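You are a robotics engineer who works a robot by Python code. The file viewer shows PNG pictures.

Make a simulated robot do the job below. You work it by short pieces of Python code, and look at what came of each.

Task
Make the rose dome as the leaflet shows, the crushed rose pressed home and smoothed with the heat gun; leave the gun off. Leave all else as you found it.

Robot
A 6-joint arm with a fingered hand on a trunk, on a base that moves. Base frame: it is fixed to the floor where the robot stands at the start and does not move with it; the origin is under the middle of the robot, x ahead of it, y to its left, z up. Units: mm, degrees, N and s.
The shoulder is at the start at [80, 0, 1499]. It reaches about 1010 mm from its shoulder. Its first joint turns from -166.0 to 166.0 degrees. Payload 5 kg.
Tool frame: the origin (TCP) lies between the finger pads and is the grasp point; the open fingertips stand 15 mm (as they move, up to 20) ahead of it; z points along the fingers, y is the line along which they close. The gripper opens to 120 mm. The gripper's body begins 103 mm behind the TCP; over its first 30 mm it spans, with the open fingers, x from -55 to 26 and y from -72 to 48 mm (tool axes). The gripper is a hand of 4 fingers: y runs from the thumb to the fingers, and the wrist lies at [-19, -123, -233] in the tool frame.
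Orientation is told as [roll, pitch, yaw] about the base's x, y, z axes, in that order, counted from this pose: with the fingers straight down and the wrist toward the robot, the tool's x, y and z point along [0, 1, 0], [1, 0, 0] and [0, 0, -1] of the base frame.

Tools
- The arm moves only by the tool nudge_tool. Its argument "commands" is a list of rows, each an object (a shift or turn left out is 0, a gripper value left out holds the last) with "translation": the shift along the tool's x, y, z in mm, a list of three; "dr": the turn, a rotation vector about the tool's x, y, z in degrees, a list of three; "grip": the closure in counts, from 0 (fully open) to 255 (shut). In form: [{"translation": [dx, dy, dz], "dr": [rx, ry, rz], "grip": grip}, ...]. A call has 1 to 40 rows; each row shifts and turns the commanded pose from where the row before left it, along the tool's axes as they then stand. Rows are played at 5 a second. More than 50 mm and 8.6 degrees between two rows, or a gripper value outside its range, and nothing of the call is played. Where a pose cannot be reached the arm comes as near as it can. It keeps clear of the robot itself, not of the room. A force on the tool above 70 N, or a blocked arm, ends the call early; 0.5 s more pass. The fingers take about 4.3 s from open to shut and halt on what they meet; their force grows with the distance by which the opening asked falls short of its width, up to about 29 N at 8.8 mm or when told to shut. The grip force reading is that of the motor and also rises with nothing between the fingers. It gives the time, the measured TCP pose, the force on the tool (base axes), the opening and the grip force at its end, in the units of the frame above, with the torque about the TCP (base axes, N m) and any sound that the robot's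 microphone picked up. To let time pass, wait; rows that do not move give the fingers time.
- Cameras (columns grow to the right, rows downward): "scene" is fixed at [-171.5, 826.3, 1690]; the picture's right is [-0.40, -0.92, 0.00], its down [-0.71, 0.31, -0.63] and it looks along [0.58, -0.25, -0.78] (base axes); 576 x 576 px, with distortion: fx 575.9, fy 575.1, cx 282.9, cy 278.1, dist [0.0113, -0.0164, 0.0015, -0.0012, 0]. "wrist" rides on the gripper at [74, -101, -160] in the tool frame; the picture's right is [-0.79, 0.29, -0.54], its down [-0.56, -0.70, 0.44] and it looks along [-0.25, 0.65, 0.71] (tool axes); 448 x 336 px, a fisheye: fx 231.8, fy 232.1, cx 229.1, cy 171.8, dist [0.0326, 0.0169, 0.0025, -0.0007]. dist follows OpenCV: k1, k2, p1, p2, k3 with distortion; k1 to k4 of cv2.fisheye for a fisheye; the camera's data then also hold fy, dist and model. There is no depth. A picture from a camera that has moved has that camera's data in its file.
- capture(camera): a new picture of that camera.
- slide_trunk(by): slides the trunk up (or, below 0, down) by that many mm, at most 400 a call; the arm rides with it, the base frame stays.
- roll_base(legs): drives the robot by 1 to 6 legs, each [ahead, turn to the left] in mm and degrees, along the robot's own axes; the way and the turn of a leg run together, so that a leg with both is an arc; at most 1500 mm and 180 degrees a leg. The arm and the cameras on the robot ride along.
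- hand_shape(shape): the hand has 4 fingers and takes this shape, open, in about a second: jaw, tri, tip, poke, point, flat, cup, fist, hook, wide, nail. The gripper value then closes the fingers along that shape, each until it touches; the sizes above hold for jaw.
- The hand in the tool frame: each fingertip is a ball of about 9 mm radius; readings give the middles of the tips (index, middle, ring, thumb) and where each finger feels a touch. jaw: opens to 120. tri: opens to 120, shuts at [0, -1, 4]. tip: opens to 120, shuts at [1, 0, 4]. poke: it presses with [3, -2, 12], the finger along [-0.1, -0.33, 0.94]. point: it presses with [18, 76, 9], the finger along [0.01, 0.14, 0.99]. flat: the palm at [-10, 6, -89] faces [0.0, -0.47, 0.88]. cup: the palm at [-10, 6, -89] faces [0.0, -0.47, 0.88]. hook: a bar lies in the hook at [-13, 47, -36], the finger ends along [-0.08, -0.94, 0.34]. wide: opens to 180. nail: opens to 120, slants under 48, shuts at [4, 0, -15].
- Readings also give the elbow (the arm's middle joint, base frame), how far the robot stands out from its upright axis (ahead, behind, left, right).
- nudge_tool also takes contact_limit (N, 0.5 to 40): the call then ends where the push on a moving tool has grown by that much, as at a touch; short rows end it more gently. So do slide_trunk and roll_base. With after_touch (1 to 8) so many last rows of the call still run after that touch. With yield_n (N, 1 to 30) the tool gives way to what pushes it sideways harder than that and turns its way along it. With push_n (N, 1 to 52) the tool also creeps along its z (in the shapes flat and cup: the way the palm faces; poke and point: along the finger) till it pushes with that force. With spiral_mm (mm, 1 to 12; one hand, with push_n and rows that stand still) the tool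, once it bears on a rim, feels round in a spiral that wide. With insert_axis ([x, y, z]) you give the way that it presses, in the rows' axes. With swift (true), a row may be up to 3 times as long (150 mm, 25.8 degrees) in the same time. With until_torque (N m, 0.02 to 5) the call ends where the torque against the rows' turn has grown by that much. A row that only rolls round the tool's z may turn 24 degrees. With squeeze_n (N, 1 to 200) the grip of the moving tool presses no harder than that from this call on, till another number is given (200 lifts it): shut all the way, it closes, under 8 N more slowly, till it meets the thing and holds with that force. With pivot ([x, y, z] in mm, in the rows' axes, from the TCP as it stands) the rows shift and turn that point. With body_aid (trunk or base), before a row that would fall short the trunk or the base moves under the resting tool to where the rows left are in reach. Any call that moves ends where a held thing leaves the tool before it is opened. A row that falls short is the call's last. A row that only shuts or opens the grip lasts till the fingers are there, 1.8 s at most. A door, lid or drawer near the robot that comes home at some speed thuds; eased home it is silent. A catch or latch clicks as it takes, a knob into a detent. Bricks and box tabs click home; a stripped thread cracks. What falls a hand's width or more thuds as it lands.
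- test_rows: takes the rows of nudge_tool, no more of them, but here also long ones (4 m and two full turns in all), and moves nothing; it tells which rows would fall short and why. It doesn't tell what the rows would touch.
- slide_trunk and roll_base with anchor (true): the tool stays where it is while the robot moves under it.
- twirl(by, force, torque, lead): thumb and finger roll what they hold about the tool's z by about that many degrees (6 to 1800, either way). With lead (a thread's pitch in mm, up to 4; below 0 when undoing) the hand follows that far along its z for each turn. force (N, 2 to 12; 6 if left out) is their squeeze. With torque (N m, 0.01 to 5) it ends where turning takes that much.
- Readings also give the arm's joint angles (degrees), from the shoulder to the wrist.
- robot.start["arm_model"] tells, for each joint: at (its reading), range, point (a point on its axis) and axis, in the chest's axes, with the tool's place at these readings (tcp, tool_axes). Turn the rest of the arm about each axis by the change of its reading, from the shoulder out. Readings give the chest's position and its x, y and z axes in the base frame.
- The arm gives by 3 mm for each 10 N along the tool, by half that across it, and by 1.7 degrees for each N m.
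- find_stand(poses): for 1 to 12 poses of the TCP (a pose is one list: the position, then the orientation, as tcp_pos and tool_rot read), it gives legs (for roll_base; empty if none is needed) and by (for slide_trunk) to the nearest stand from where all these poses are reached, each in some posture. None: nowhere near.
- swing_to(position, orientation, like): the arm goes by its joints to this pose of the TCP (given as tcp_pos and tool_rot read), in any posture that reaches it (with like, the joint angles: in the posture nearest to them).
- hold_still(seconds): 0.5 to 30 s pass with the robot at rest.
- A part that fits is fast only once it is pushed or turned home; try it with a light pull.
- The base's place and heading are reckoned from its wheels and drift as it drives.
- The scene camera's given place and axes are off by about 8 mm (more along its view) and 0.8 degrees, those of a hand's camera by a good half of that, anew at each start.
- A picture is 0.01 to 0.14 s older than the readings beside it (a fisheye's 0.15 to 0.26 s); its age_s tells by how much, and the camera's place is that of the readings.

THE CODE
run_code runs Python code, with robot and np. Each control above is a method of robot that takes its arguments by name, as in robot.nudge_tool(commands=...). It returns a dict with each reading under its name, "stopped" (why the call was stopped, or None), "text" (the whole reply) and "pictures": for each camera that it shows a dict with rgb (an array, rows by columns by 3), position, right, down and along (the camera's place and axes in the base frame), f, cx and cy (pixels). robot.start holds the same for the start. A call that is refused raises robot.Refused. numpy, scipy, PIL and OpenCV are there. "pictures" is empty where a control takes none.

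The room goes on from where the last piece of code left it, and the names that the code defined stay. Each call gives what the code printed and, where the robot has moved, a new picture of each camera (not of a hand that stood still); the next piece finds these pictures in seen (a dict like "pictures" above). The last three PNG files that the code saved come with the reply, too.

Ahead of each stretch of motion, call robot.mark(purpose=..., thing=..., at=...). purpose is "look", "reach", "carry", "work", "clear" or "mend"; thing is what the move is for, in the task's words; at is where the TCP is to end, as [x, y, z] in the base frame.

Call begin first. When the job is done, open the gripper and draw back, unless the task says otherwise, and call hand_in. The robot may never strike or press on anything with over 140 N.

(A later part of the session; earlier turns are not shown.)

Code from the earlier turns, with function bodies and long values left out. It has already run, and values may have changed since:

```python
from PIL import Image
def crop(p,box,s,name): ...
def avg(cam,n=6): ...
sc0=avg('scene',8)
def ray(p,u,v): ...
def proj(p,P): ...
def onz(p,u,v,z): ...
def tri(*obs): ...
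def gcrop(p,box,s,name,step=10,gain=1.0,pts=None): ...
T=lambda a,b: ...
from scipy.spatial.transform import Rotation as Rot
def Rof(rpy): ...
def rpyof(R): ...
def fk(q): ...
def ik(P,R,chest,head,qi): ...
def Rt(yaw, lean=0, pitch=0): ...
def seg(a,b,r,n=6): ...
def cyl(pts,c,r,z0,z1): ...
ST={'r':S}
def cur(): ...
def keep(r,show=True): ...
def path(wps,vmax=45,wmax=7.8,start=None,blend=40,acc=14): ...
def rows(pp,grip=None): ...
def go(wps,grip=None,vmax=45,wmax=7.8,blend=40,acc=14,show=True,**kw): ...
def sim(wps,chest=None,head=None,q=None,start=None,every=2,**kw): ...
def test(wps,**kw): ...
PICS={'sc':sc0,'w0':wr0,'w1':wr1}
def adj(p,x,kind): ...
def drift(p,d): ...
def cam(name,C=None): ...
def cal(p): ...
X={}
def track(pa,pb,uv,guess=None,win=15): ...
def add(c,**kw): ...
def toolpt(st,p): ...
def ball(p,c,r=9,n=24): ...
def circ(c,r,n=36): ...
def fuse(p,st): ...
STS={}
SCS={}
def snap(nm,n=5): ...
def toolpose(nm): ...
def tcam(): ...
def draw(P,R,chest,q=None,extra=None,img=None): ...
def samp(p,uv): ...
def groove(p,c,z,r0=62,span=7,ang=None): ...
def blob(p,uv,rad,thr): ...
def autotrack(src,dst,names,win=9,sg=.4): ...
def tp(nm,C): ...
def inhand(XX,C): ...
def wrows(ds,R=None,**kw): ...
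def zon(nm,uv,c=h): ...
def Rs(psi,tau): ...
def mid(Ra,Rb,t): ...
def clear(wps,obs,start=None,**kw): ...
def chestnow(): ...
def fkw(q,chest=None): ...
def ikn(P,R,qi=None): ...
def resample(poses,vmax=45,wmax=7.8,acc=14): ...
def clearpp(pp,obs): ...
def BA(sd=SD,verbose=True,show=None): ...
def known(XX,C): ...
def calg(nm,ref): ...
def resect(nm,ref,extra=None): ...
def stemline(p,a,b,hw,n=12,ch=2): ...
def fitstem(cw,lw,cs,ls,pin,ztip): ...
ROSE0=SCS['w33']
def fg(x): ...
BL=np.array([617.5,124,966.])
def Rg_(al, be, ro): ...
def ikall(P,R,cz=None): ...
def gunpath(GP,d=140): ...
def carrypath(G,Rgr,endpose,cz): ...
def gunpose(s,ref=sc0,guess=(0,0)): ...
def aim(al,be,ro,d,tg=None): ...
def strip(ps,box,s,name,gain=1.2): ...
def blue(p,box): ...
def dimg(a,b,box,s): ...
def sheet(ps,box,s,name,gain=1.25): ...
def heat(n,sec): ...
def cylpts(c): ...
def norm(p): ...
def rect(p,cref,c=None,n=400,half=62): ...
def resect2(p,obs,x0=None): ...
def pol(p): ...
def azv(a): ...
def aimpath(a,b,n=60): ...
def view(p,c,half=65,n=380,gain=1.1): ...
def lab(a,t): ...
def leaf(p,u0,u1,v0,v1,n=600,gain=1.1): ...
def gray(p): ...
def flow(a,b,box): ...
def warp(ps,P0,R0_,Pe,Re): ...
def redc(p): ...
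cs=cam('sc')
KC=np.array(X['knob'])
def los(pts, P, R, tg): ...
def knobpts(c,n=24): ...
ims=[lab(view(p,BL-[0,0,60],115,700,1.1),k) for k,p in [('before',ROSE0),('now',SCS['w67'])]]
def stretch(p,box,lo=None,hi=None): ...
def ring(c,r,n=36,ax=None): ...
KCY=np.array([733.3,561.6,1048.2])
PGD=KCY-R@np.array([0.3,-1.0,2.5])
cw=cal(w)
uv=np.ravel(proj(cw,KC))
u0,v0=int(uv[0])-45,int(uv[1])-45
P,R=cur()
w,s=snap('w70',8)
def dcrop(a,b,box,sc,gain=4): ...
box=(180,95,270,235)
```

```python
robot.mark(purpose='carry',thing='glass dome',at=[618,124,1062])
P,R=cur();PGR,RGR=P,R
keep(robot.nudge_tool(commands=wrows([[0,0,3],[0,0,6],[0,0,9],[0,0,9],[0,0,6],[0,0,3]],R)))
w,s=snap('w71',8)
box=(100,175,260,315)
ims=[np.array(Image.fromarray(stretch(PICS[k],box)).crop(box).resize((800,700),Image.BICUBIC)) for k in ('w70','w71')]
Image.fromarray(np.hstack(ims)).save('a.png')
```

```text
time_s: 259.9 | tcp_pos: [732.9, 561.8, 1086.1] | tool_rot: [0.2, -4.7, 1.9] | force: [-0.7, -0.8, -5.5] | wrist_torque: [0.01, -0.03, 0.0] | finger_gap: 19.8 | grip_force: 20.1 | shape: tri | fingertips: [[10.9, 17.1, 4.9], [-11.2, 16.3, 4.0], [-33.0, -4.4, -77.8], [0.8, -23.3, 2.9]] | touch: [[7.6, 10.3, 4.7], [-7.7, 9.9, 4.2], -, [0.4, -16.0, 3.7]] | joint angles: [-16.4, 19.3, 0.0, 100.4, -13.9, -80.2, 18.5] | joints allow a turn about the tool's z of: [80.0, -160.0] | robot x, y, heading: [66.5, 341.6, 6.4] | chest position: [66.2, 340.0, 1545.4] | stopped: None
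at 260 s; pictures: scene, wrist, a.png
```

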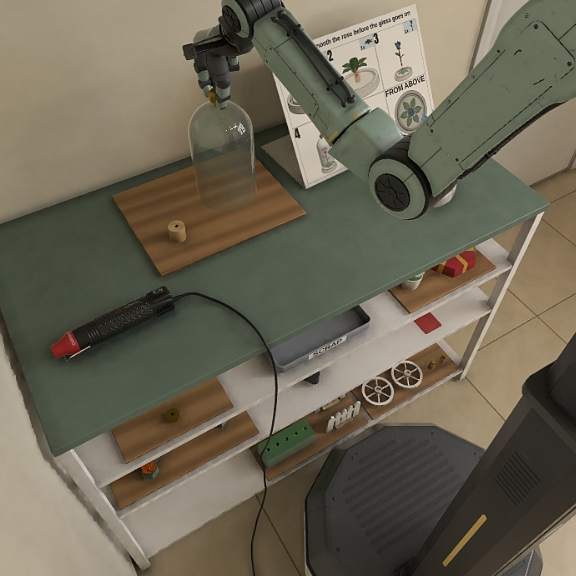

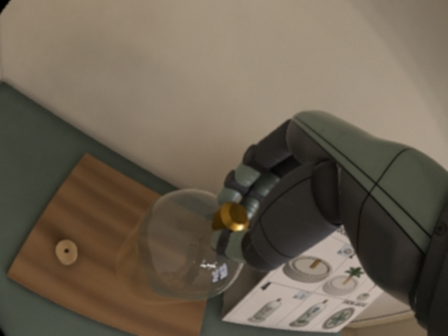

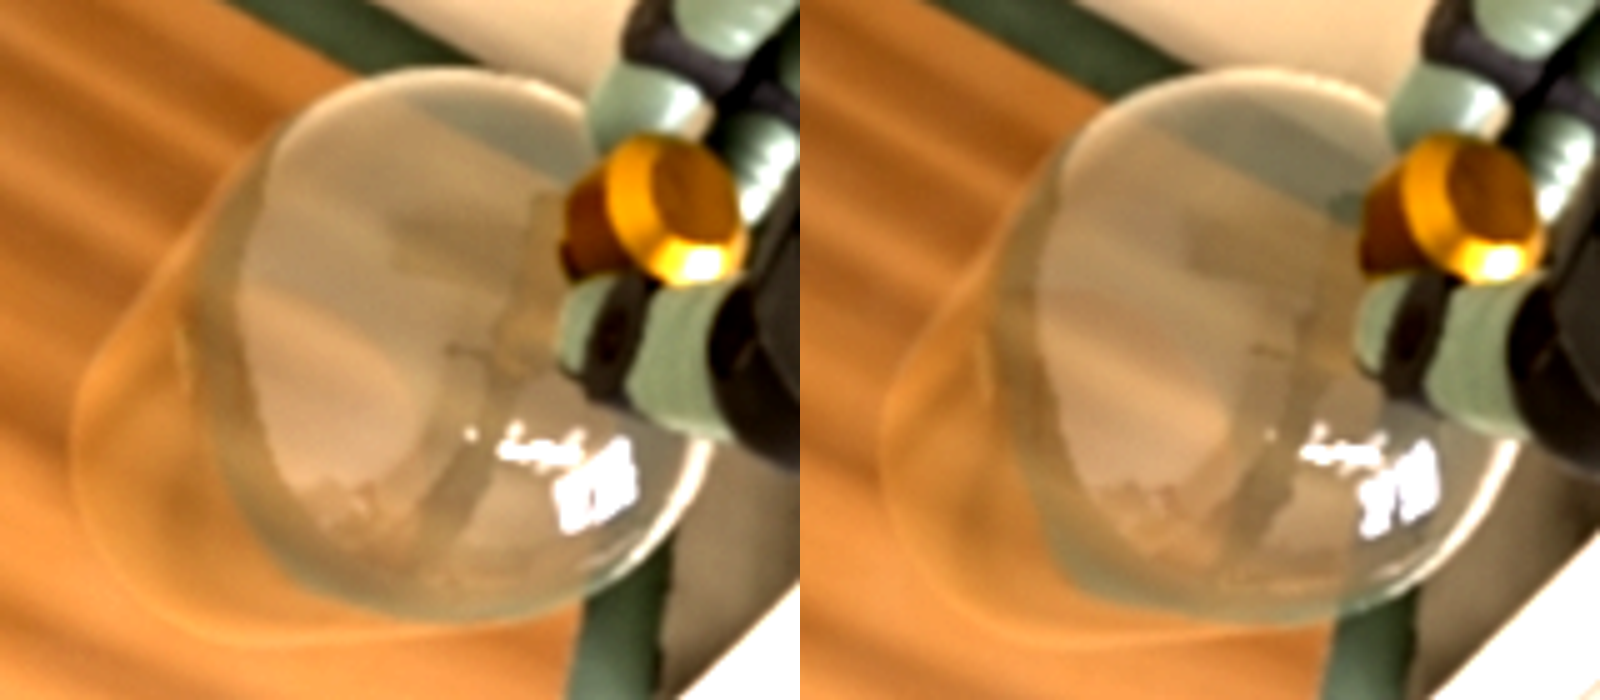

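```python
P,R=cur()
RZ=lambda a:Rot.from_euler('z',a,degrees=True).as_matrix()
RE=RZ(-6)@R
KT=RGR.T@(KCY-PGR);RIMT=RGR.T@(np.array([KCY[0],KCY[1],804])-PGR);print(KT,RIMT)
AXB=np.array([617.7,124.0])
PE=np.r_[AXB,1010.]-RE@RIMT;print(PE)
wps=[(np.array([728,535,1185.]),mid(R,RE,.1)),(np.array([700,380,1252.]),mid(R,RE,.45)),(np.array([660,230,PE[2]]),mid(R,RE,.8)),(PE,RE)]
kw=dict(vmax=30,blend=70,acc=5)
sim(wps,**kw);pp=path(wps,**kw);print(len(pp))
a,b,c_=X['lBL'],X['lBR'],X['lTL'];u=b-a;v=c_-a
cl=[]
for p_,r_ in pp:
    W_=np.array([p_+r_@(RIMT*t) for t in np.linspace(.35,1,8)]);D=W_-a;q_=a+np.outer(np.clip(D@u/(u@u),0,1),u)+np.outer(np.clip(D@v/(v@v),0,1),v);cl.append(np.linalg.norm(W_-q_,axis=1).min()-65)
print('dome-leaflet',round(min(cl)))
test(wps,**kw)
```

```text
[0.58106781 0.13121979 2.32059078] [ -0.26848291 -19.87816401 245.69795789]
[ 617.33794017  123.43527645 1256.5       ]
0 [ 733.  562. 1086.] q [-16.  19. 101. -14. -80.  18.] err 0.0 elbow [ 302.  415. 1174.] wrist [ 592.  537. 1308.]
2 [ 732.  558. 1100.] q [-16.  20. 102. -14. -82.  18.] err 0.0 elbow [ 306.  415. 1175.] wrist [ 591.  533. 1322.]
4 [ 731.  549. 1132.] q [-15.  21. 106. -13. -87.  16.] err 0.0 elbow [ 316.  416. 1180.] wrist [ 590.  525. 1354.]
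6 [ 727.  528. 1176.] q [-13.  23. 111. -12. -94.  13.] err 0.0 elbow [ 332.  415. 1187.] wrist [ 586.  505. 1398.]
8 [ 719.  485. 1206.] q [  -8.   24.  117.   -9. -100.    9.] err 0.0 elbow [ 341.  401. 1190.] wrist [ 578.  463. 1428.]
10 [ 710.  433. 1229.] q [  -2.   25.  121.   -6. -104.    5.] err 0.0 elbow [ 348.  380. 1191.] wrist [ 568.  413. 1451.]
12 [ 699.  381. 1245.] q [   4.   25.  125.   -2. -108.    2.] err 0.0 elbow [ 353.  356. 1193.] wrist [ 557.  362. 1467.]
14 [ 686.  326. 1253.] q [  12.   25.  127.    3. -111.   -2.] err 0.0 elbow [ 352.  329. 1193.] wrist [ 544.  310. 1475.]
16 [ 671.  271. 1255.] q [  20.   25.  128.    8. -112.   -5.] err 0.0 elbow [ 345.  301. 1192.] wrist [ 529.  257. 1477.]
18 [ 654.  217. 1256.] q [  28.   25.  129.   13. -113.   -9.] err 0.0 elbow [ 337.  273. 1192.] wrist [ 511.  204. 1478.]
20 [ 635.  168. 1256.] q [  35.   25.  128.   18. -113.  -12.] err 0.0 elbow [ 327.  248. 1193.] wrist [ 492.  156. 1478.]
22 [ 623.  137. 1256.] q [  40.   26.  127.   21. -113.  -14.] err 0.0 elbow [ 321.  232. 1195.] wrist [ 480.  126. 1478.]
24 [ 617.  123. 1256.] q [  42.   26.  126.   22. -113.  -15.] err 0.0 elbow [ 318.  225. 1196.] wrist [ 475.  113. 1478.]
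25
dome-leaflet 35
every row is in reach
fingertips at the last pose, as now bent (base frame): [[634.0, 134.0, 1255.0], [631.0, 112.0, 1256.0], [602.0, 93.0, 1336.0], [593.0, 126.0, 1254.0]]
at 260 s; pictures: scene, wrist
```

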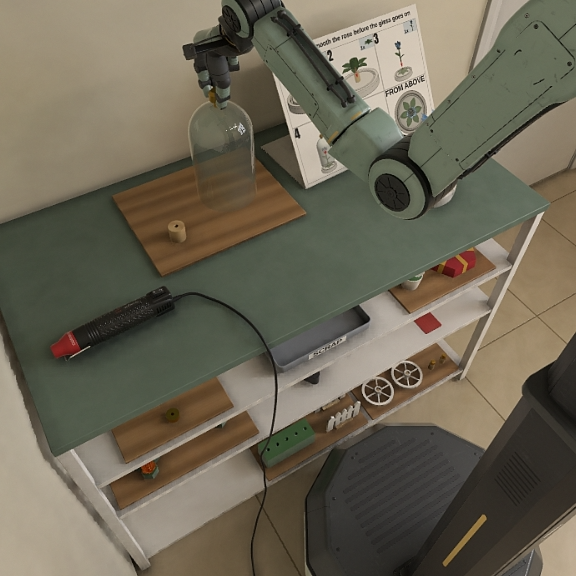

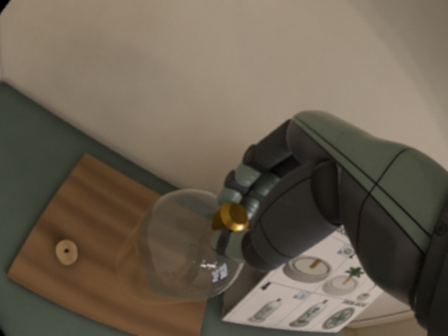

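```python
wps=[(np.array([720,537,1190.]),mid(R,RE,.1)),(np.array([688,380,1252.]),mid(R,RE,.45)),(np.array([655,230,PE[2]]),mid(R,RE,.8)),(PE,RE)]
t=robot.test_rows(commands=rows(path(wps,**kw)))['text'];assert t.startswith('every row'),t
go(wps,squeeze_n=24,**kw)
w,s=snap('w72',10)
box=(90,175,260,330)
gcrop(w,box,6,'a.png',10,1.1)
box=(380,0,490,215)
gcrop(s,box,6,'b.png',10,1.1)
```

```text
time_s: 265.6 | tcp_pos: [614.9, 124.5, 1257.8] | tool_rot: [-0.1, -4.8, -4.2] | force: [0.1, -0.1, -4.7] | wrist_torque: [0.0, 0.02, 0.0] | finger_gap: 18.7 | grip_force: 24.4 | shape: tri | fingertips: [[11.8, 16.4, 4.6], [-11.2, 16.3, 4.0], [-33.0, -4.4, -77.8], [0.8, -23.3, 2.9]] | touch: [[8.4, 10.5, 3.9], [-8.5, 10.1, 4.3], -, [0.3, -15.8, 4.4]] | joint angles: [41.8, 25.7, 0.0, 127.3, 22.0, -114.0, -15.0] | joints allow a turn about the tool's z of: [40.0, -10.0] | robot x, y, heading: [66.5, 341.6, 6.4] | chest position: [65.1, 338.6, 1545.5] | stopped: None
at 266 s; pictures: scene, wrist, a.png, b.png
```

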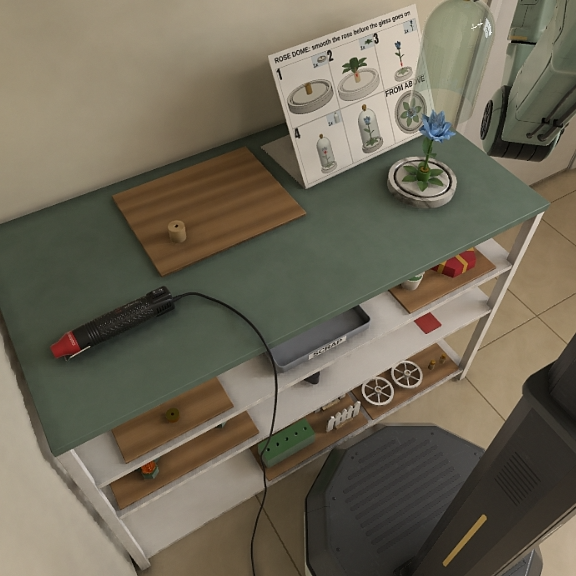

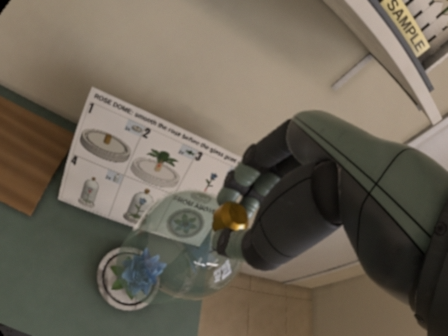

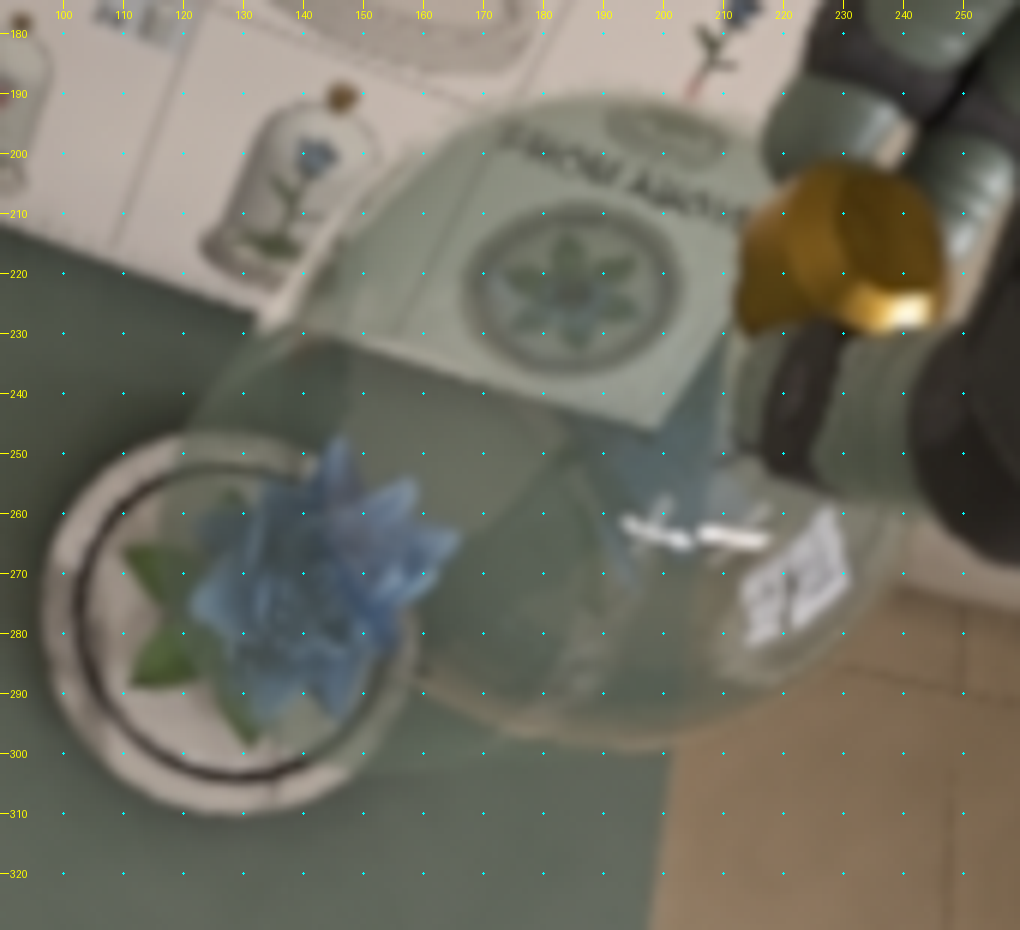

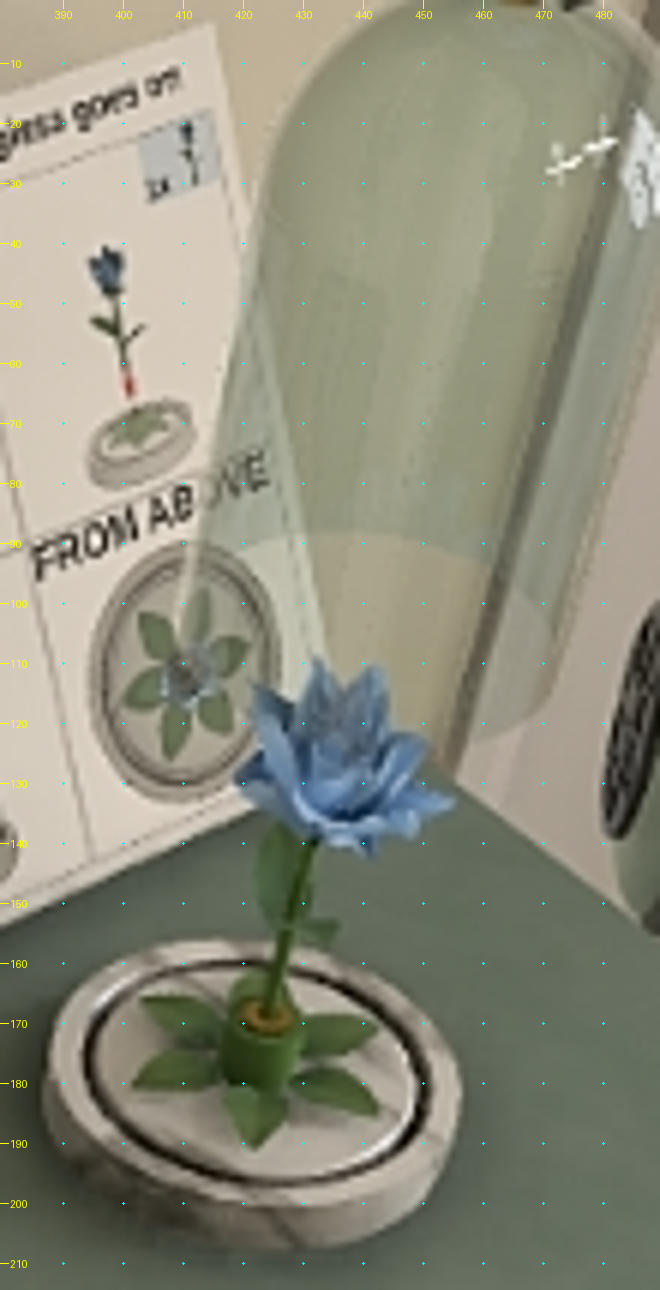

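```python
from scipy.ndimage import map_coordinates,gaussian_filter
from scipy.optimize import least_squares,minimize
P,R=cur();rim0=P+R@RIMT;kn0=P+R@(KT+[-0.5,-2,0]);print('rim by kinematics',rim0,kn0)
def sil(c,rim,kn,r=64.5,hc=158,n=14):
    ax=(kn-rim)/np.linalg.norm(kn-rim);o=c['position'];d=o-rim;d=d-ax*(d@ax);L=np.linalg.norm(d);e1=d/L;e2=np.cross(ax,e1);a=np.arccos(r/L)
    return [np.array([rim+ax*h+r*(np.cos(a)*e1+sg*np.sin(a)*e2) for h in np.linspace(0,hc,n)]) for sg in (1,-1)]
def pj(c,Q): return np.array(proj(c,np.array(Q))).reshape(-1,2)
box=(395,0,505,140)
gcrop(dcrop(sc0,s,box,1,3),box,8,'a.png',10,1,pts=pj(cs,np.vstack([ring(rim0,64.5),*sil(cs,rim0,kn0)])))
cw=cal(w);box=(90,215,195,320)
gcrop(stretch(w,box),box,9,'b.png',10,1.1,pts=pj(cw,np.vstack([ring(rim0,64.5),*sil(cw,rim0,kn0),ring([617.5,124,821],63.5)])))
```

```text
rim by kinematics [ 615.59787006  123.74956783 1011.30121739] [ 613.24208761  124.69897436 1255.33103489]
at 266 s; pictures: a.png, b.png
```

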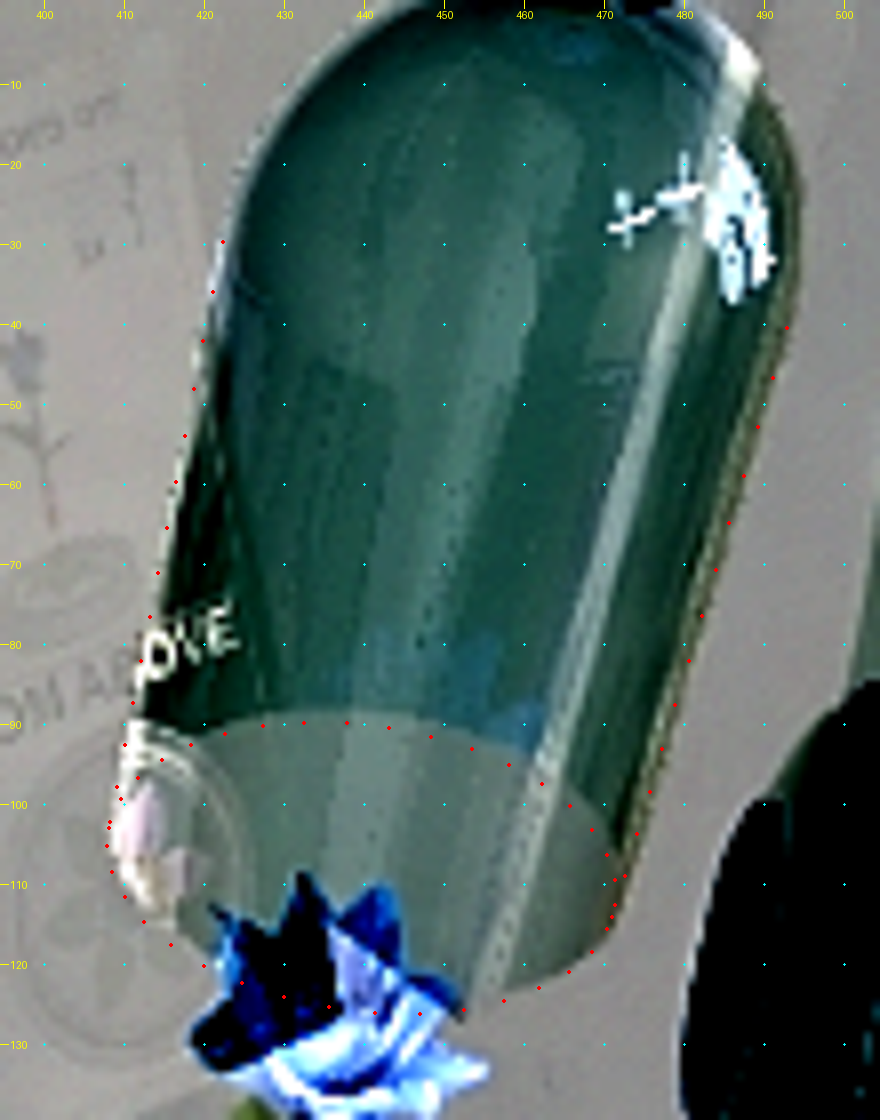

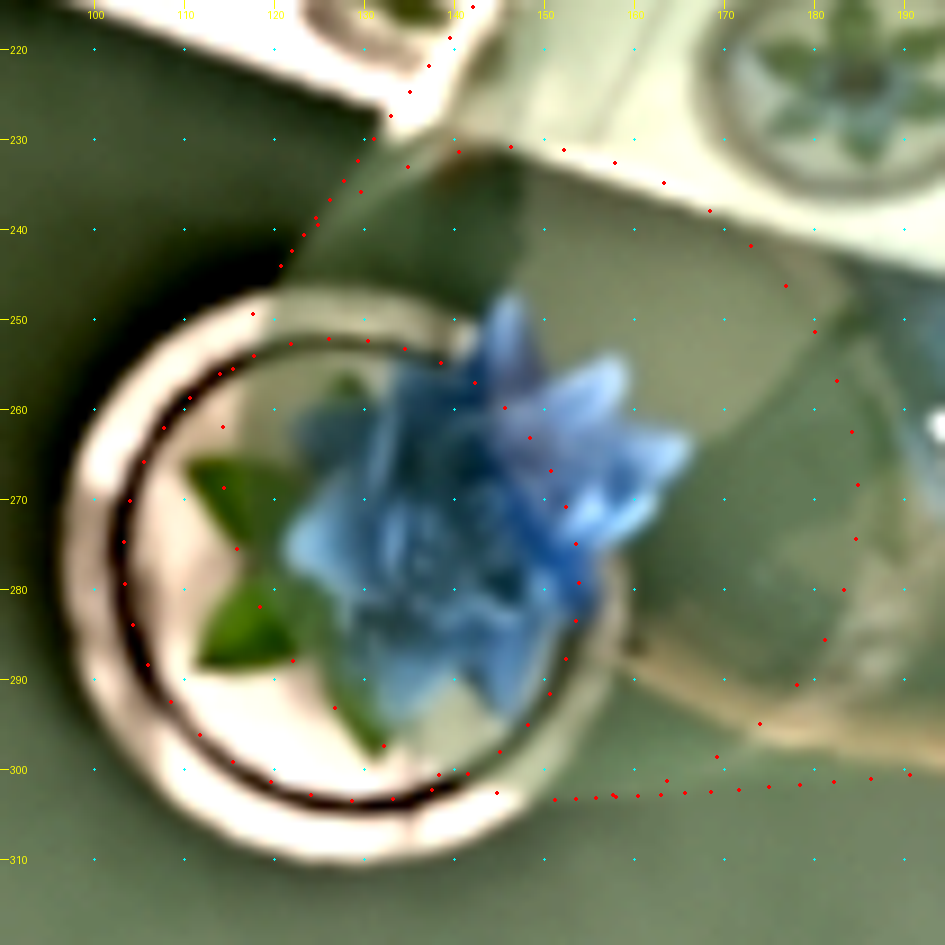

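```python
from scipy.ndimage import gaussian_filter1d
def edges(img,uv,nrm,span=3.0,sign=0):
    ts=np.arange(-span,span+.01,.1);out=[];wt=[]
    for p_,n_ in zip(uv,nrm):
        tg=np.array([-n_[1],n_[0]]);pr=0
        for k in (-1,0,1):
            Q=p_+np.outer(ts,n_)+k*tg;pr=pr+map_coordinates(img,[Q[:,1],Q[:,0]],order=3,mode='nearest')/3
        g=gaussian_filter1d(pr,4,order=1,mode='nearest')*10;g=np.abs(g) if sign==0 else g*sign;i=g.argmax()
        out.append(p_+ts[i]*n_);wt.append(g[i] if 3<i<len(ts)-4 else 0)
    return np.array(out),np.array(wt)
def arc(c,rim,kn,r,angs):
    ax=(kn-rim)/np.linalg.norm(kn-rim);d=c['position']-rim;d=d-ax*(d@ax);e1=d/np.linalg.norm(d);e2=np.cross(ax,e1);a=np.radians(angs)
    f=lambda a:rim+r*(np.outer(np.cos(a),e1)+np.outer(np.sin(a),e2))
    uv=pj(c,f(a));t=pj(c,f(a+.01))-uv;t/=np.linalg.norm(t,axis=1)[:,None];n=np.c_[t[:,1],-t[:,0]];n*=np.sign(((uv-pj(c,[rim]))*n).sum(1))[:,None]
    return uv,n
def sides(c,rim,kn,r,h0=5,h1=150,n=16):
    ax=(kn-rim)/np.linalg.norm(kn-rim);U_=[];N_=[]
    for S_ in sil(c,rim+ax*h0,kn,r,h1-h0,n):
        uv=pj(c,S_);t=pj(c,S_+ax)-uv;t/=np.linalg.norm(t,axis=1)[:,None];nn=np.c_[t[:,1],-t[:,0]];nn*=np.sign(((uv-pj(c,[rim+ax*80]))*nn).sum(1))[:,None];U_.append(uv);N_.append(nn)
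    return np.vstack(U_),np.vstack(N_)
def ratio(s,bg,box=(330,140,380,200)):
    A=bg['rgb'].astype(float).mean(2);B=s['rgb'].astype(float).mean(2);return np.log(B+5)-np.log(A+5)
def wcam(w,gc):
    c=cal(w);g=groove(c,gc,821)[0];c=dict(c);d=np.r_[np.array(gc)-g[:2],0]
    # put half of the misfit into a shift, half into a turn
    c['position']=c['position']+d/2;v0=np.r_[g[:2],821]+d/2-c['position'];v1=np.r_[gc,821]-c['position']
    Rr=Rot.from_rotvec(np.cross(v0,v1)/np.linalg.norm(v0)/np.linalg.norm(v1)).as_matrix()
    for k in ('right','down','along'): c[k]=Rr@c[k]
    print('groove in wrist',g,'corr',d.round(1));return c
csn=dict(cs);csn['rgb']=s['rgb'];gs=groove(csn,[617.5,124],821);print('groove scene',gs);GC=gs[0][:2]
def fitdome(s,w,rim0,kn0,near=np.r_[-80:-45:4,25:82:4],far=np.r_[115:215:4],wa=np.r_[-65:66:4],bg=None,fixr=None):
    L=ratio(s,sc0 if bg is None else bg);cw=wcam(w,GC);Wg=np.log(w['rgb'].astype(float)[...,0]+5)
    x=np.r_[rim0,kn0[:2],64.3]
    def model(x):
        rim=x[:3];kn=np.r_[x[3:5],x[2]+244];r=x[5]
        return [arc(cs,rim,kn,r,near),arc(cs,rim,kn,r,far),sides(cs,rim,kn,r),arc(cw,rim,kn,r,wa)]
    for it,span in enumerate((3,2,1.6)):
        M=model(x);E=[edges(L,*M[0],span,1),edges(L,*M[1],span,-1),edges(L,*M[2],span,0),edges(Wg,*M[3],span,1)]
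        def res(x):
            out=[((e-uv)*n).sum(1)*(wt>.015)*k for (uv,n),(e,wt),k in zip(model(x),E,(1,0,.6,1))]
            return np.r_[np.concatenate(out),(x[2]-rim0[2])/3,(x[3:5]-kn0[:2])/3,0 if fixr is None else (x[5]-fixr)*10]
        x=least_squares(res,x,loss='soft_l1',f_scale=.3).x
    print('rim',x[:3].round(1),'knob',x[3:5].round(1),'r',x[5].round(1),'rim-groove',(x[:2]-GC).round(1),[ (int((wt>.015).sum()),np.median(((e-uv)*n).sum(1)[wt>.015]).round(2)) for (uv,n),(e,wt) in zip(model(x),E)])
    return x,E,model(x),cw
x,E,M,cw2=fitdome(s,w,rim0,kn0)
box=(395,0,505,140)
gcrop(dcrop(sc0,s,box,1,3),box,8,'a.png',10,1,pts=np.vstack([e[wt>.015] for e,wt in E[:3]]))
box=(90,215,195,320)
gcrop(w,box,9,'b.png',10,1.1,pts=np.vstack([E[3][0][E[3][1]>.015],pj(cw2,ring(x[:3],x[5],24))]))
```

```text
groove scene (array([617.38, 123.4 ,  64.1 ]), 70, 0.55)
groove in wrist [616.19 124.17  63.7 ] corr [ 1.2 -0.8  0. ]
rim [ 611.5  122.4 1016. ] knob [613.  125.2] r 63.1 rim-groove [-5.8 -1. ] [(21, np.float64(-0.11)), (24, np.float64(0.68)), (32, np.float64(0.11)), (23, np.float64(0.08))]
at 266 s; pictures: a.png, b.png
```

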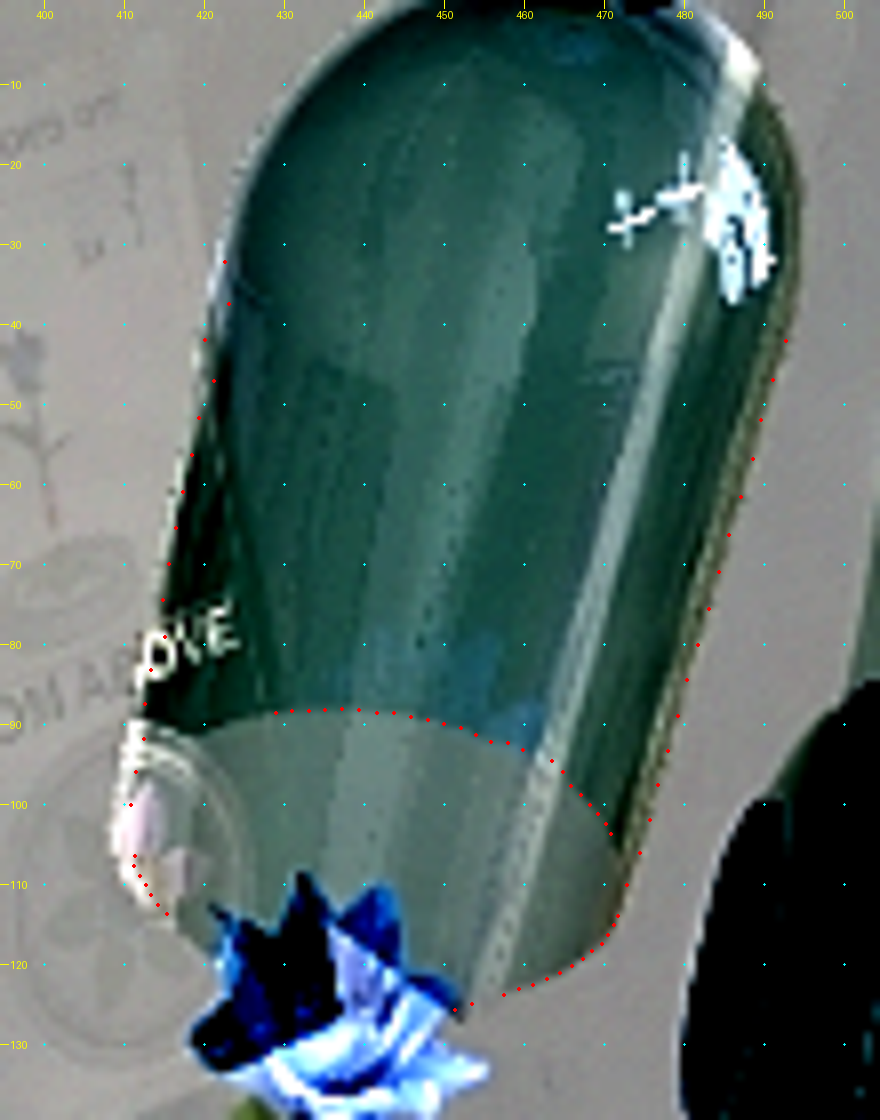

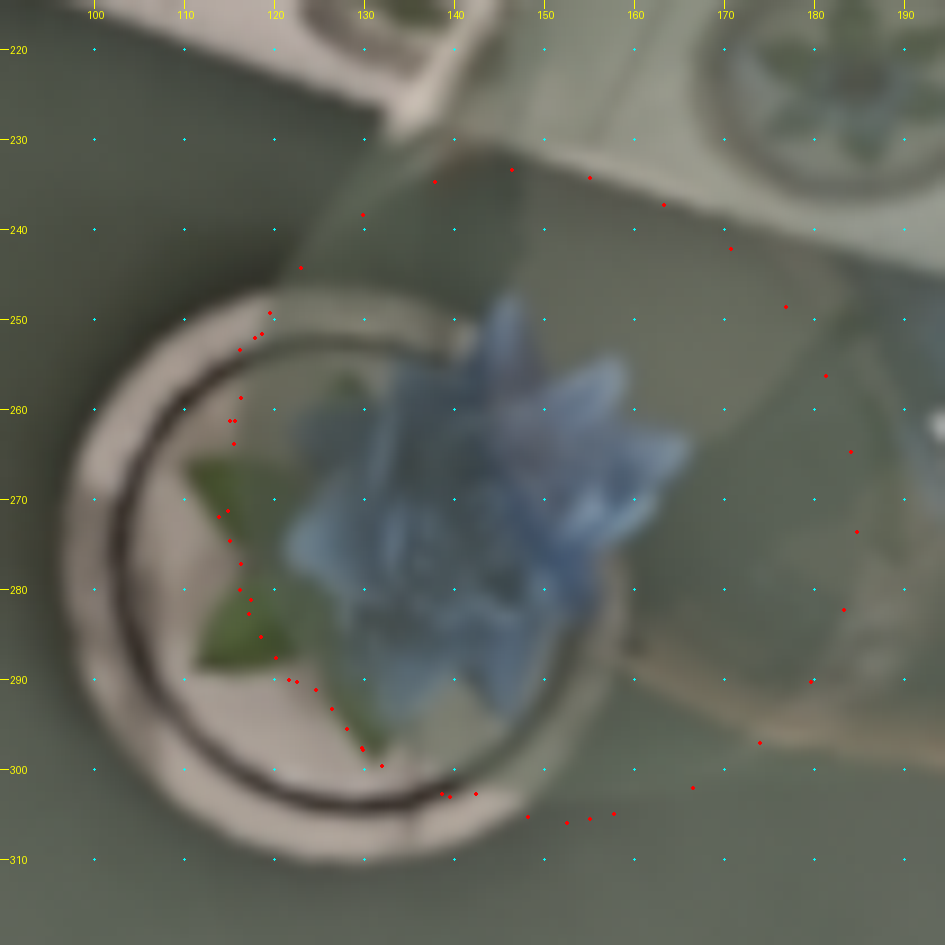

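```python
w=fuse(avg('wrist',24),ST['r']);PICS['w72']=w
gcrop(stretch(w,(110,225,135,250),40,150),(108,222,148,272),18,'a.png',5,1.0)
gcrop(stretch(w,(110,225,135,250),70,135),(125,285,205,315),18,'b.png',5,1.0)
s=avg('scene',16);SCS['w72']=s
gcrop(stretch(s,(400,20,440,125),90,225),(400,20,440,125),11,'c.png',5,1.0)
```

```text
at 266 s; pictures: a.png, b.png, c.png
```

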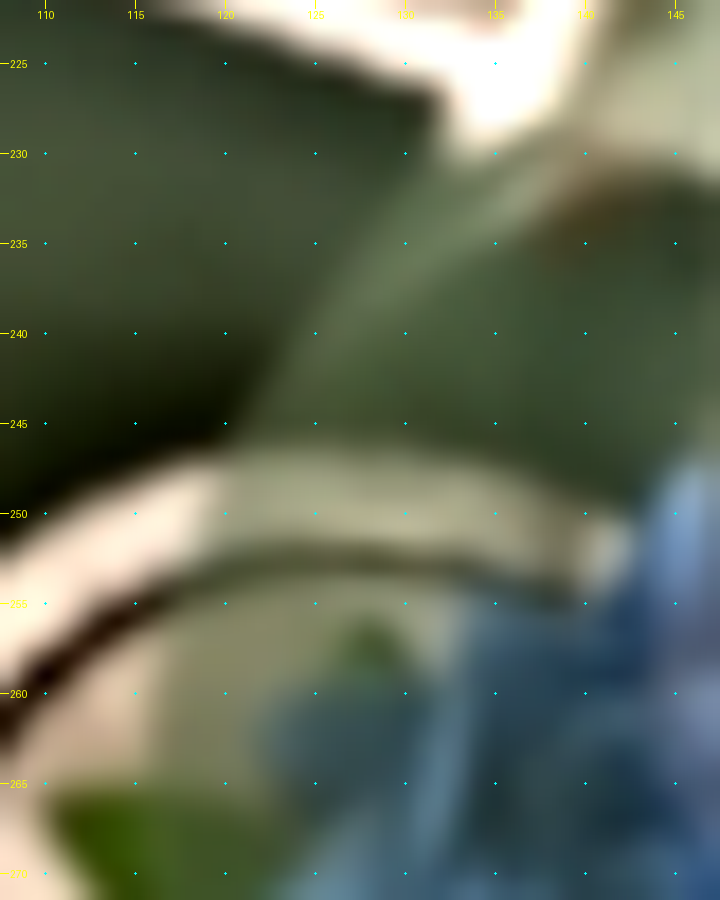

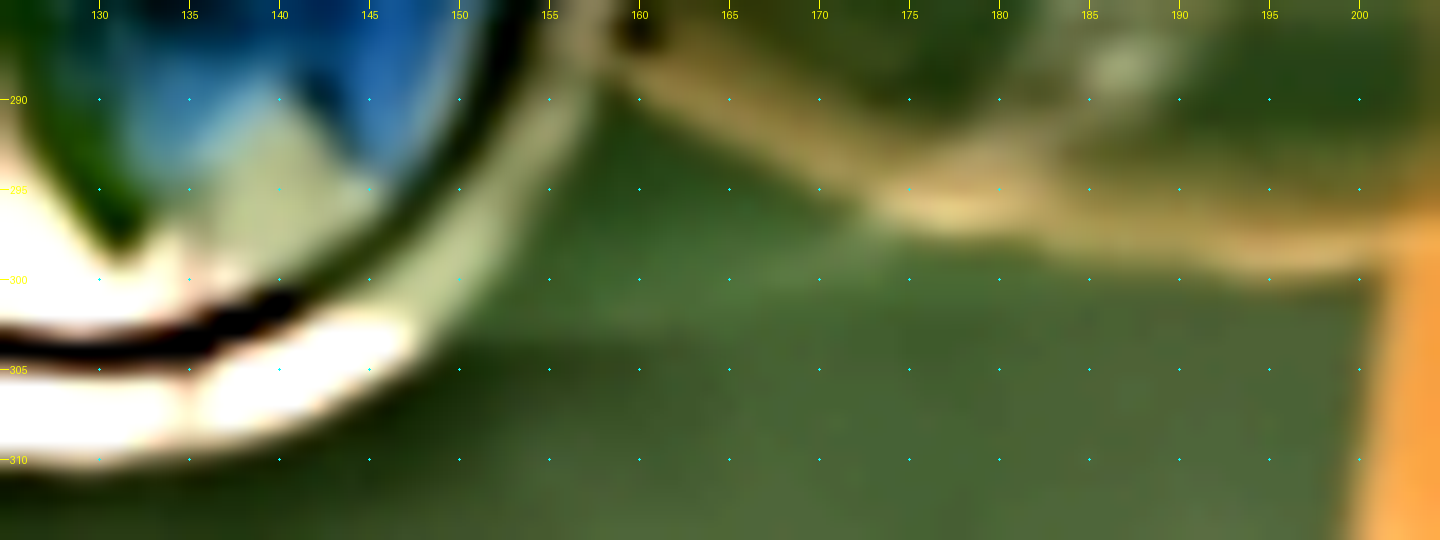

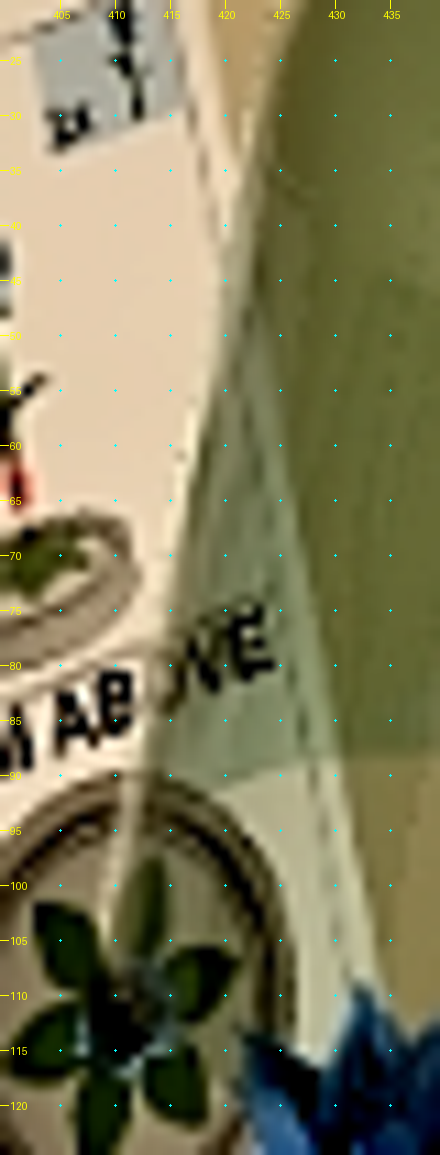

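```python
from scipy.spatial import ConvexHull
def hullres(c,rim,kn,r,uv):
    ax=(kn-rim)/np.linalg.norm(kn-rim);Q=[ring(rim+ax*h,r,120,ax) for h in (0,40,80,120,158)]+[ring(rim+ax*(158+r*np.sin(a)),r*np.cos(a),120,ax) for a in np.radians(np.arange(8,89,8))]
    eq=ConvexHull(pj(c,np.vstack(Q))).equations;return (np.array(uv)@eq[:,:2].T+eq[:,2]).max(1)
def fit2(cw,wp,sp,rim0,kn0,r=None,far=None,zs=2.5):
    def res(x):
        rim=x[:3];kn=np.r_[x[3:5],x[2]+244]
        return np.r_[hullres(cw,rim,kn,x[5],wp),hullres(cs,rim,kn,x[5],sp),(x[2]-rim0[2])/zs*.5,(x[3:5]-kn0[:2])/5,0 if r is None else (x[5]-r)*5]
    o=least_squares(res,np.r_[rim0,kn0[:2],64.3],loss='soft_l1',f_scale=.3,diff_step=2e-5);x=o.x
    print('rim',x[:3].round(1),'knob',x[3:5].round(1),'r',x[5].round(1),'rim-groove',(x[:2]-GC).round(1),'knob-groove',(x[3:5]-GC).round(1));print(o.fun.round(1));return x
wp=[(130.7,230.5),(126.2,236.3),(123.8,240),(121.2,244.5),(119.2,249.5),(116.5,258),(115.8,263),(152,303.7),(160,303.4),(170,302.6),(180,301.5),(195,300.3)]
sp=[(422,30),(419.6,43),(415.8,61),(410.3,91),(408.7,101)]+[tuple(e) for e in E[2][0] if e[0]>460][::3]+[tuple(e) for e,wt in zip(*E[0]) if e[0]>456 and wt>.015][::2]
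cw2=wcam(w,GC)
x=fit2(cw2,wp,sp,rim0,kn0)
x_=fit2(cal(w),wp,sp,rim0,kn0)
```

```text
groove in wrist [616.19 124.23  63.68] corr [ 1.2 -0.8  0. ]
rim [ 618.3  120.3 1012.5] knob [614.6 125. ] r 65.5 rim-groove [ 0.9 -3.1] knob-groove [-2.8  1.6]
[ 0.3  0.7  0.6  0.3 -0.4 -0.4 -0.2  0.2  0.1 -0.  -0.3 -0.1 -0.4 -0.4  0.1  0.1 -0.1 -0.1  0.1 -0.1  0.   0.1  0.  -0.  -0.1  0.   0.   0.2  0.1  0.2  0.3  0.1  0. ]
rim [ 617.2  121.2 1013.3] knob [613.9 125.4] r 65.4 rim-groove [-0.2 -2.2] knob-groove [-3.5  2. ]
[ 0.3  0.7  0.6  0.2 -0.5 -0.4 -0.2  0.2  0.2  0.  -0.3 -0.  -0.4 -0.3  0.1  0.1 -0.1 -0.1  0.  -0.2 -0.   0.1 -0.  -0.  -0.1 -0.   0.   0.2  0.1  0.4  0.1  0.1  0. ]
at 266 s; pictures: none, as the robot has not moved
```

```python
P,R=cur()
def target(x,zr,P,R):
    rim=x[:3];kn=np.r_[x[3:5],x[2]+244];ax=(kn-rim)/np.linalg.norm(kn-rim);Rr=Rot.from_rotvec(np.cross(ax,[0,0,1])).as_matrix()
    return np.r_[GC,zr+244]+Rr@(P-kn),Rr@R
Pa,Ra=target(x,965,P,R);Pb,Rb=target(x,836,P,R)
print(Pa,Pb,rpyof(Rb))
wps=[(Pa,Ra),(Pb,Rb)];kw=dict(vmax=8,acc=2.5,blend=20)
t=robot.test_rows(commands=rows(path(wps,**kw)))['text'];assert t.startswith('every row'),t
go(wps,contact_limit=2.5,**kw)
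w,s=snap('w73',16)
P,R=cur()
gcrop(w,(95,205,215,325),8,'a.png',10,1.1)
gcrop(s,(378,50,488,215),7,'b.png',10,1.1)
```

```text
[ 617.71896804  122.88934867 1210.31787755] [ 617.71896804  122.88934867 1081.31787755] [ 0.94244603 -3.84445176 -4.2785694 ]
time_s: 273.2 | tcp_pos: [619.1, 123.7, 1083.0] | tool_rot: [0.8, -3.7, -4.2] | force: [-0.4, 0.0, -5.7] | wrist_torque: [-0.02, 0.01, 0.01] | finger_gap: 18.7 | grip_force: 24.1 | shape: tri | fingertips: [[11.8, 16.4, 4.6], [-11.2, 16.3, 4.0], [-33.0, -4.4, -77.8], [0.9, -23.3, 2.3]] | touch: [[7.7, 10.1, 3.5], [-8.2, 10.3, 3.9], -, [0.8, -15.3, 3.6]] | joint angles: [41.9, 9.5, 0.0, 114.4, 20.4, -88.1, -24.9] | joints allow a turn about the tool's z of: [100.0, -60.0] | robot x, y, heading: [66.5, 341.6, 6.4] | chest position: [65.1, 338.8, 1545.5] | stopped: None
at 273 s; pictures: scene, wrist, a.png, b.png
```

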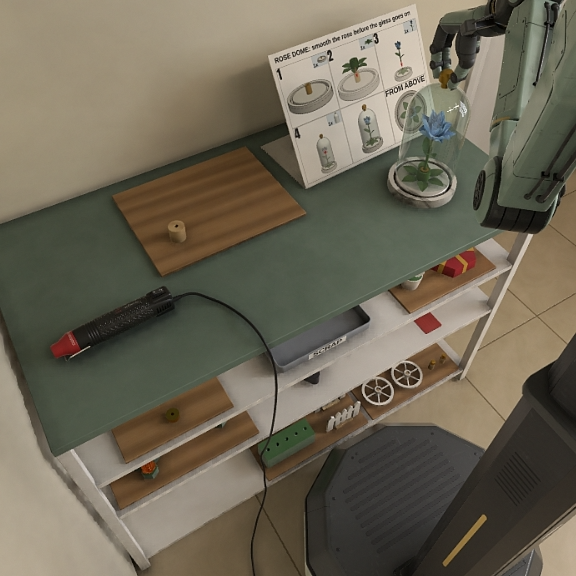

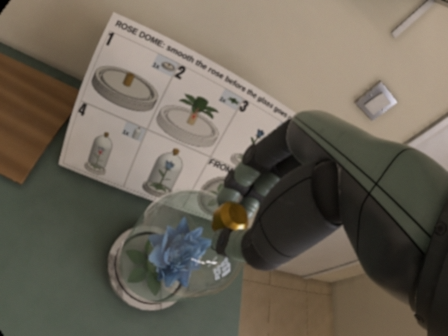

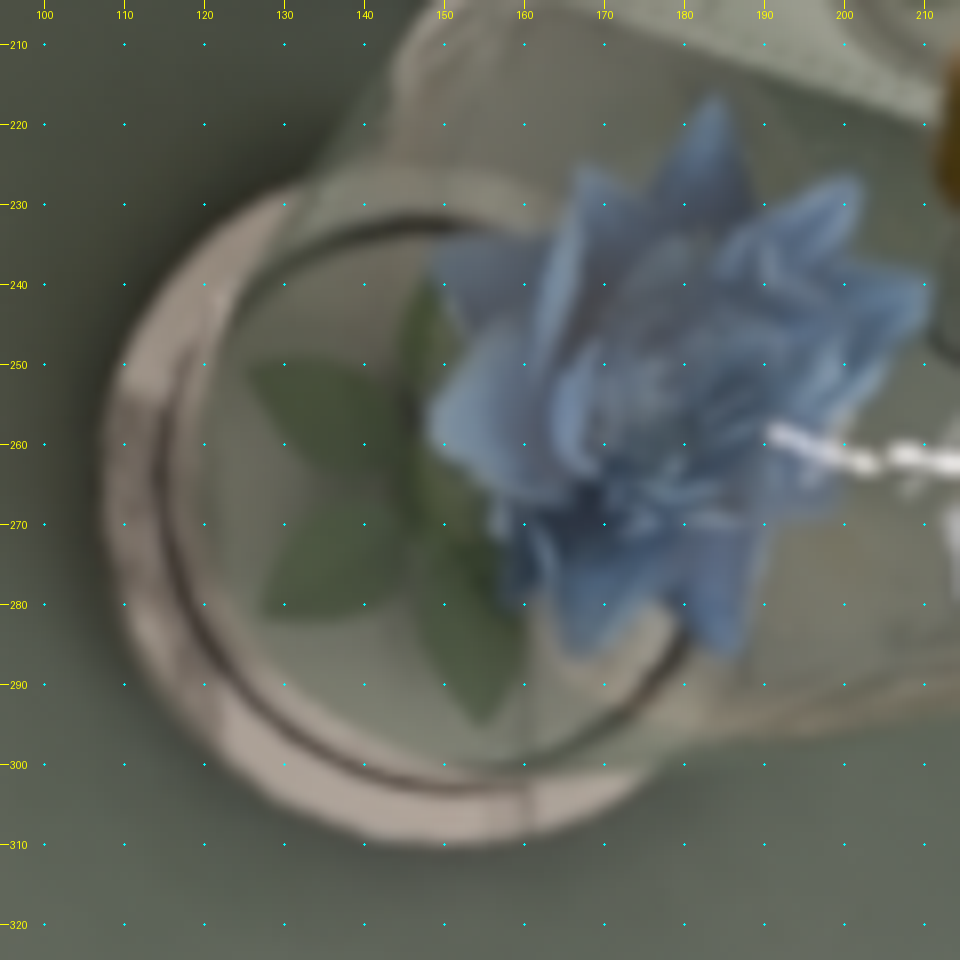

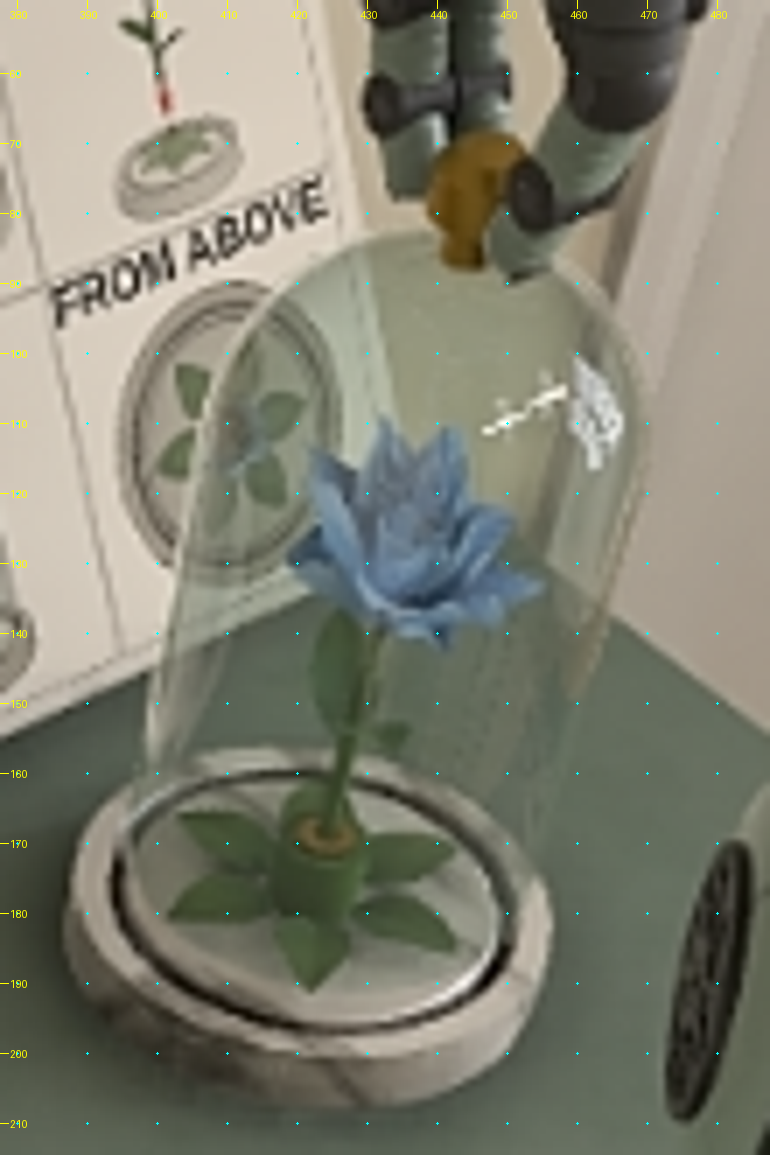

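```python
P72,R72=np.array(STS['w72']['tcp_pos']),Rof(STS['w72']['tool_rot'])
rimT=R72.T@(x[:3]-P72);knT=R72.T@(np.r_[x[3:5],x[2]+244]-P72)
rim0=P+R@rimT;kn0=P+R@knT;print(rim0,kn0)
print('groove wrist, near part',groove(cal(w),GC,821,ang=np.arange(30,260,4)))
cw2=wcam(w,GC)
a=w['rgb'].astype(float);CH=np.log(a[...,0]+3)-np.log(a[...,1]+3)
Ew=edges(CH,*arc(cw2,rim0,kn0,65.3,np.r_[-64:65:6]),3.5,1)
Ew2=edges(np.log(a.mean(2)),*arc(cw2,rim0,kn0,65.3,np.r_[-40:45:6]),2.5,1)
L=ratio(s,SCS['w72'])
Es=edges(L,*arc(cs,rim0,kn0,65.3,np.r_[-70:71:6]),2.5,1)
gcrop(np.clip(np.dstack([CH]*3)*900+110,0,255).astype(np.uint8),(100,215,195,315),10,'a.png',10,1,pts=Ew[0][Ew[1]>.008])
gcrop(stretch(w,(100,215,195,315)),(100,215,195,315),10,'b.png',10,1,pts=Ew2[0][Ew2[1]>.02])
gcrop(dcrop(SCS['w72'],s,None,1,3),(382,125,472,210),11,'c.png',10,1,pts=Es[0][Es[1]>.02])
```

```text
[618.09915406 123.64800445 837.60928366] [ 618.7568618   124.20722436 1081.68187824]
groove wrist, near part (array([616.3 , 124.56,  63.46]), 43, 0.55)
groove in wrist [616.51 124.46  63.54] corr [ 0.9 -1.1  0. ]
code136:8: RuntimeWarning: divide by zero encountered in log
  Ew2=edges(np.log(a.mean(2)),*arc(cw2,rim0,kn0,65.3,np.r_[-40:45:6]),2.5,1)
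at 273 s; pictures: a.png, b.png, c.png
```

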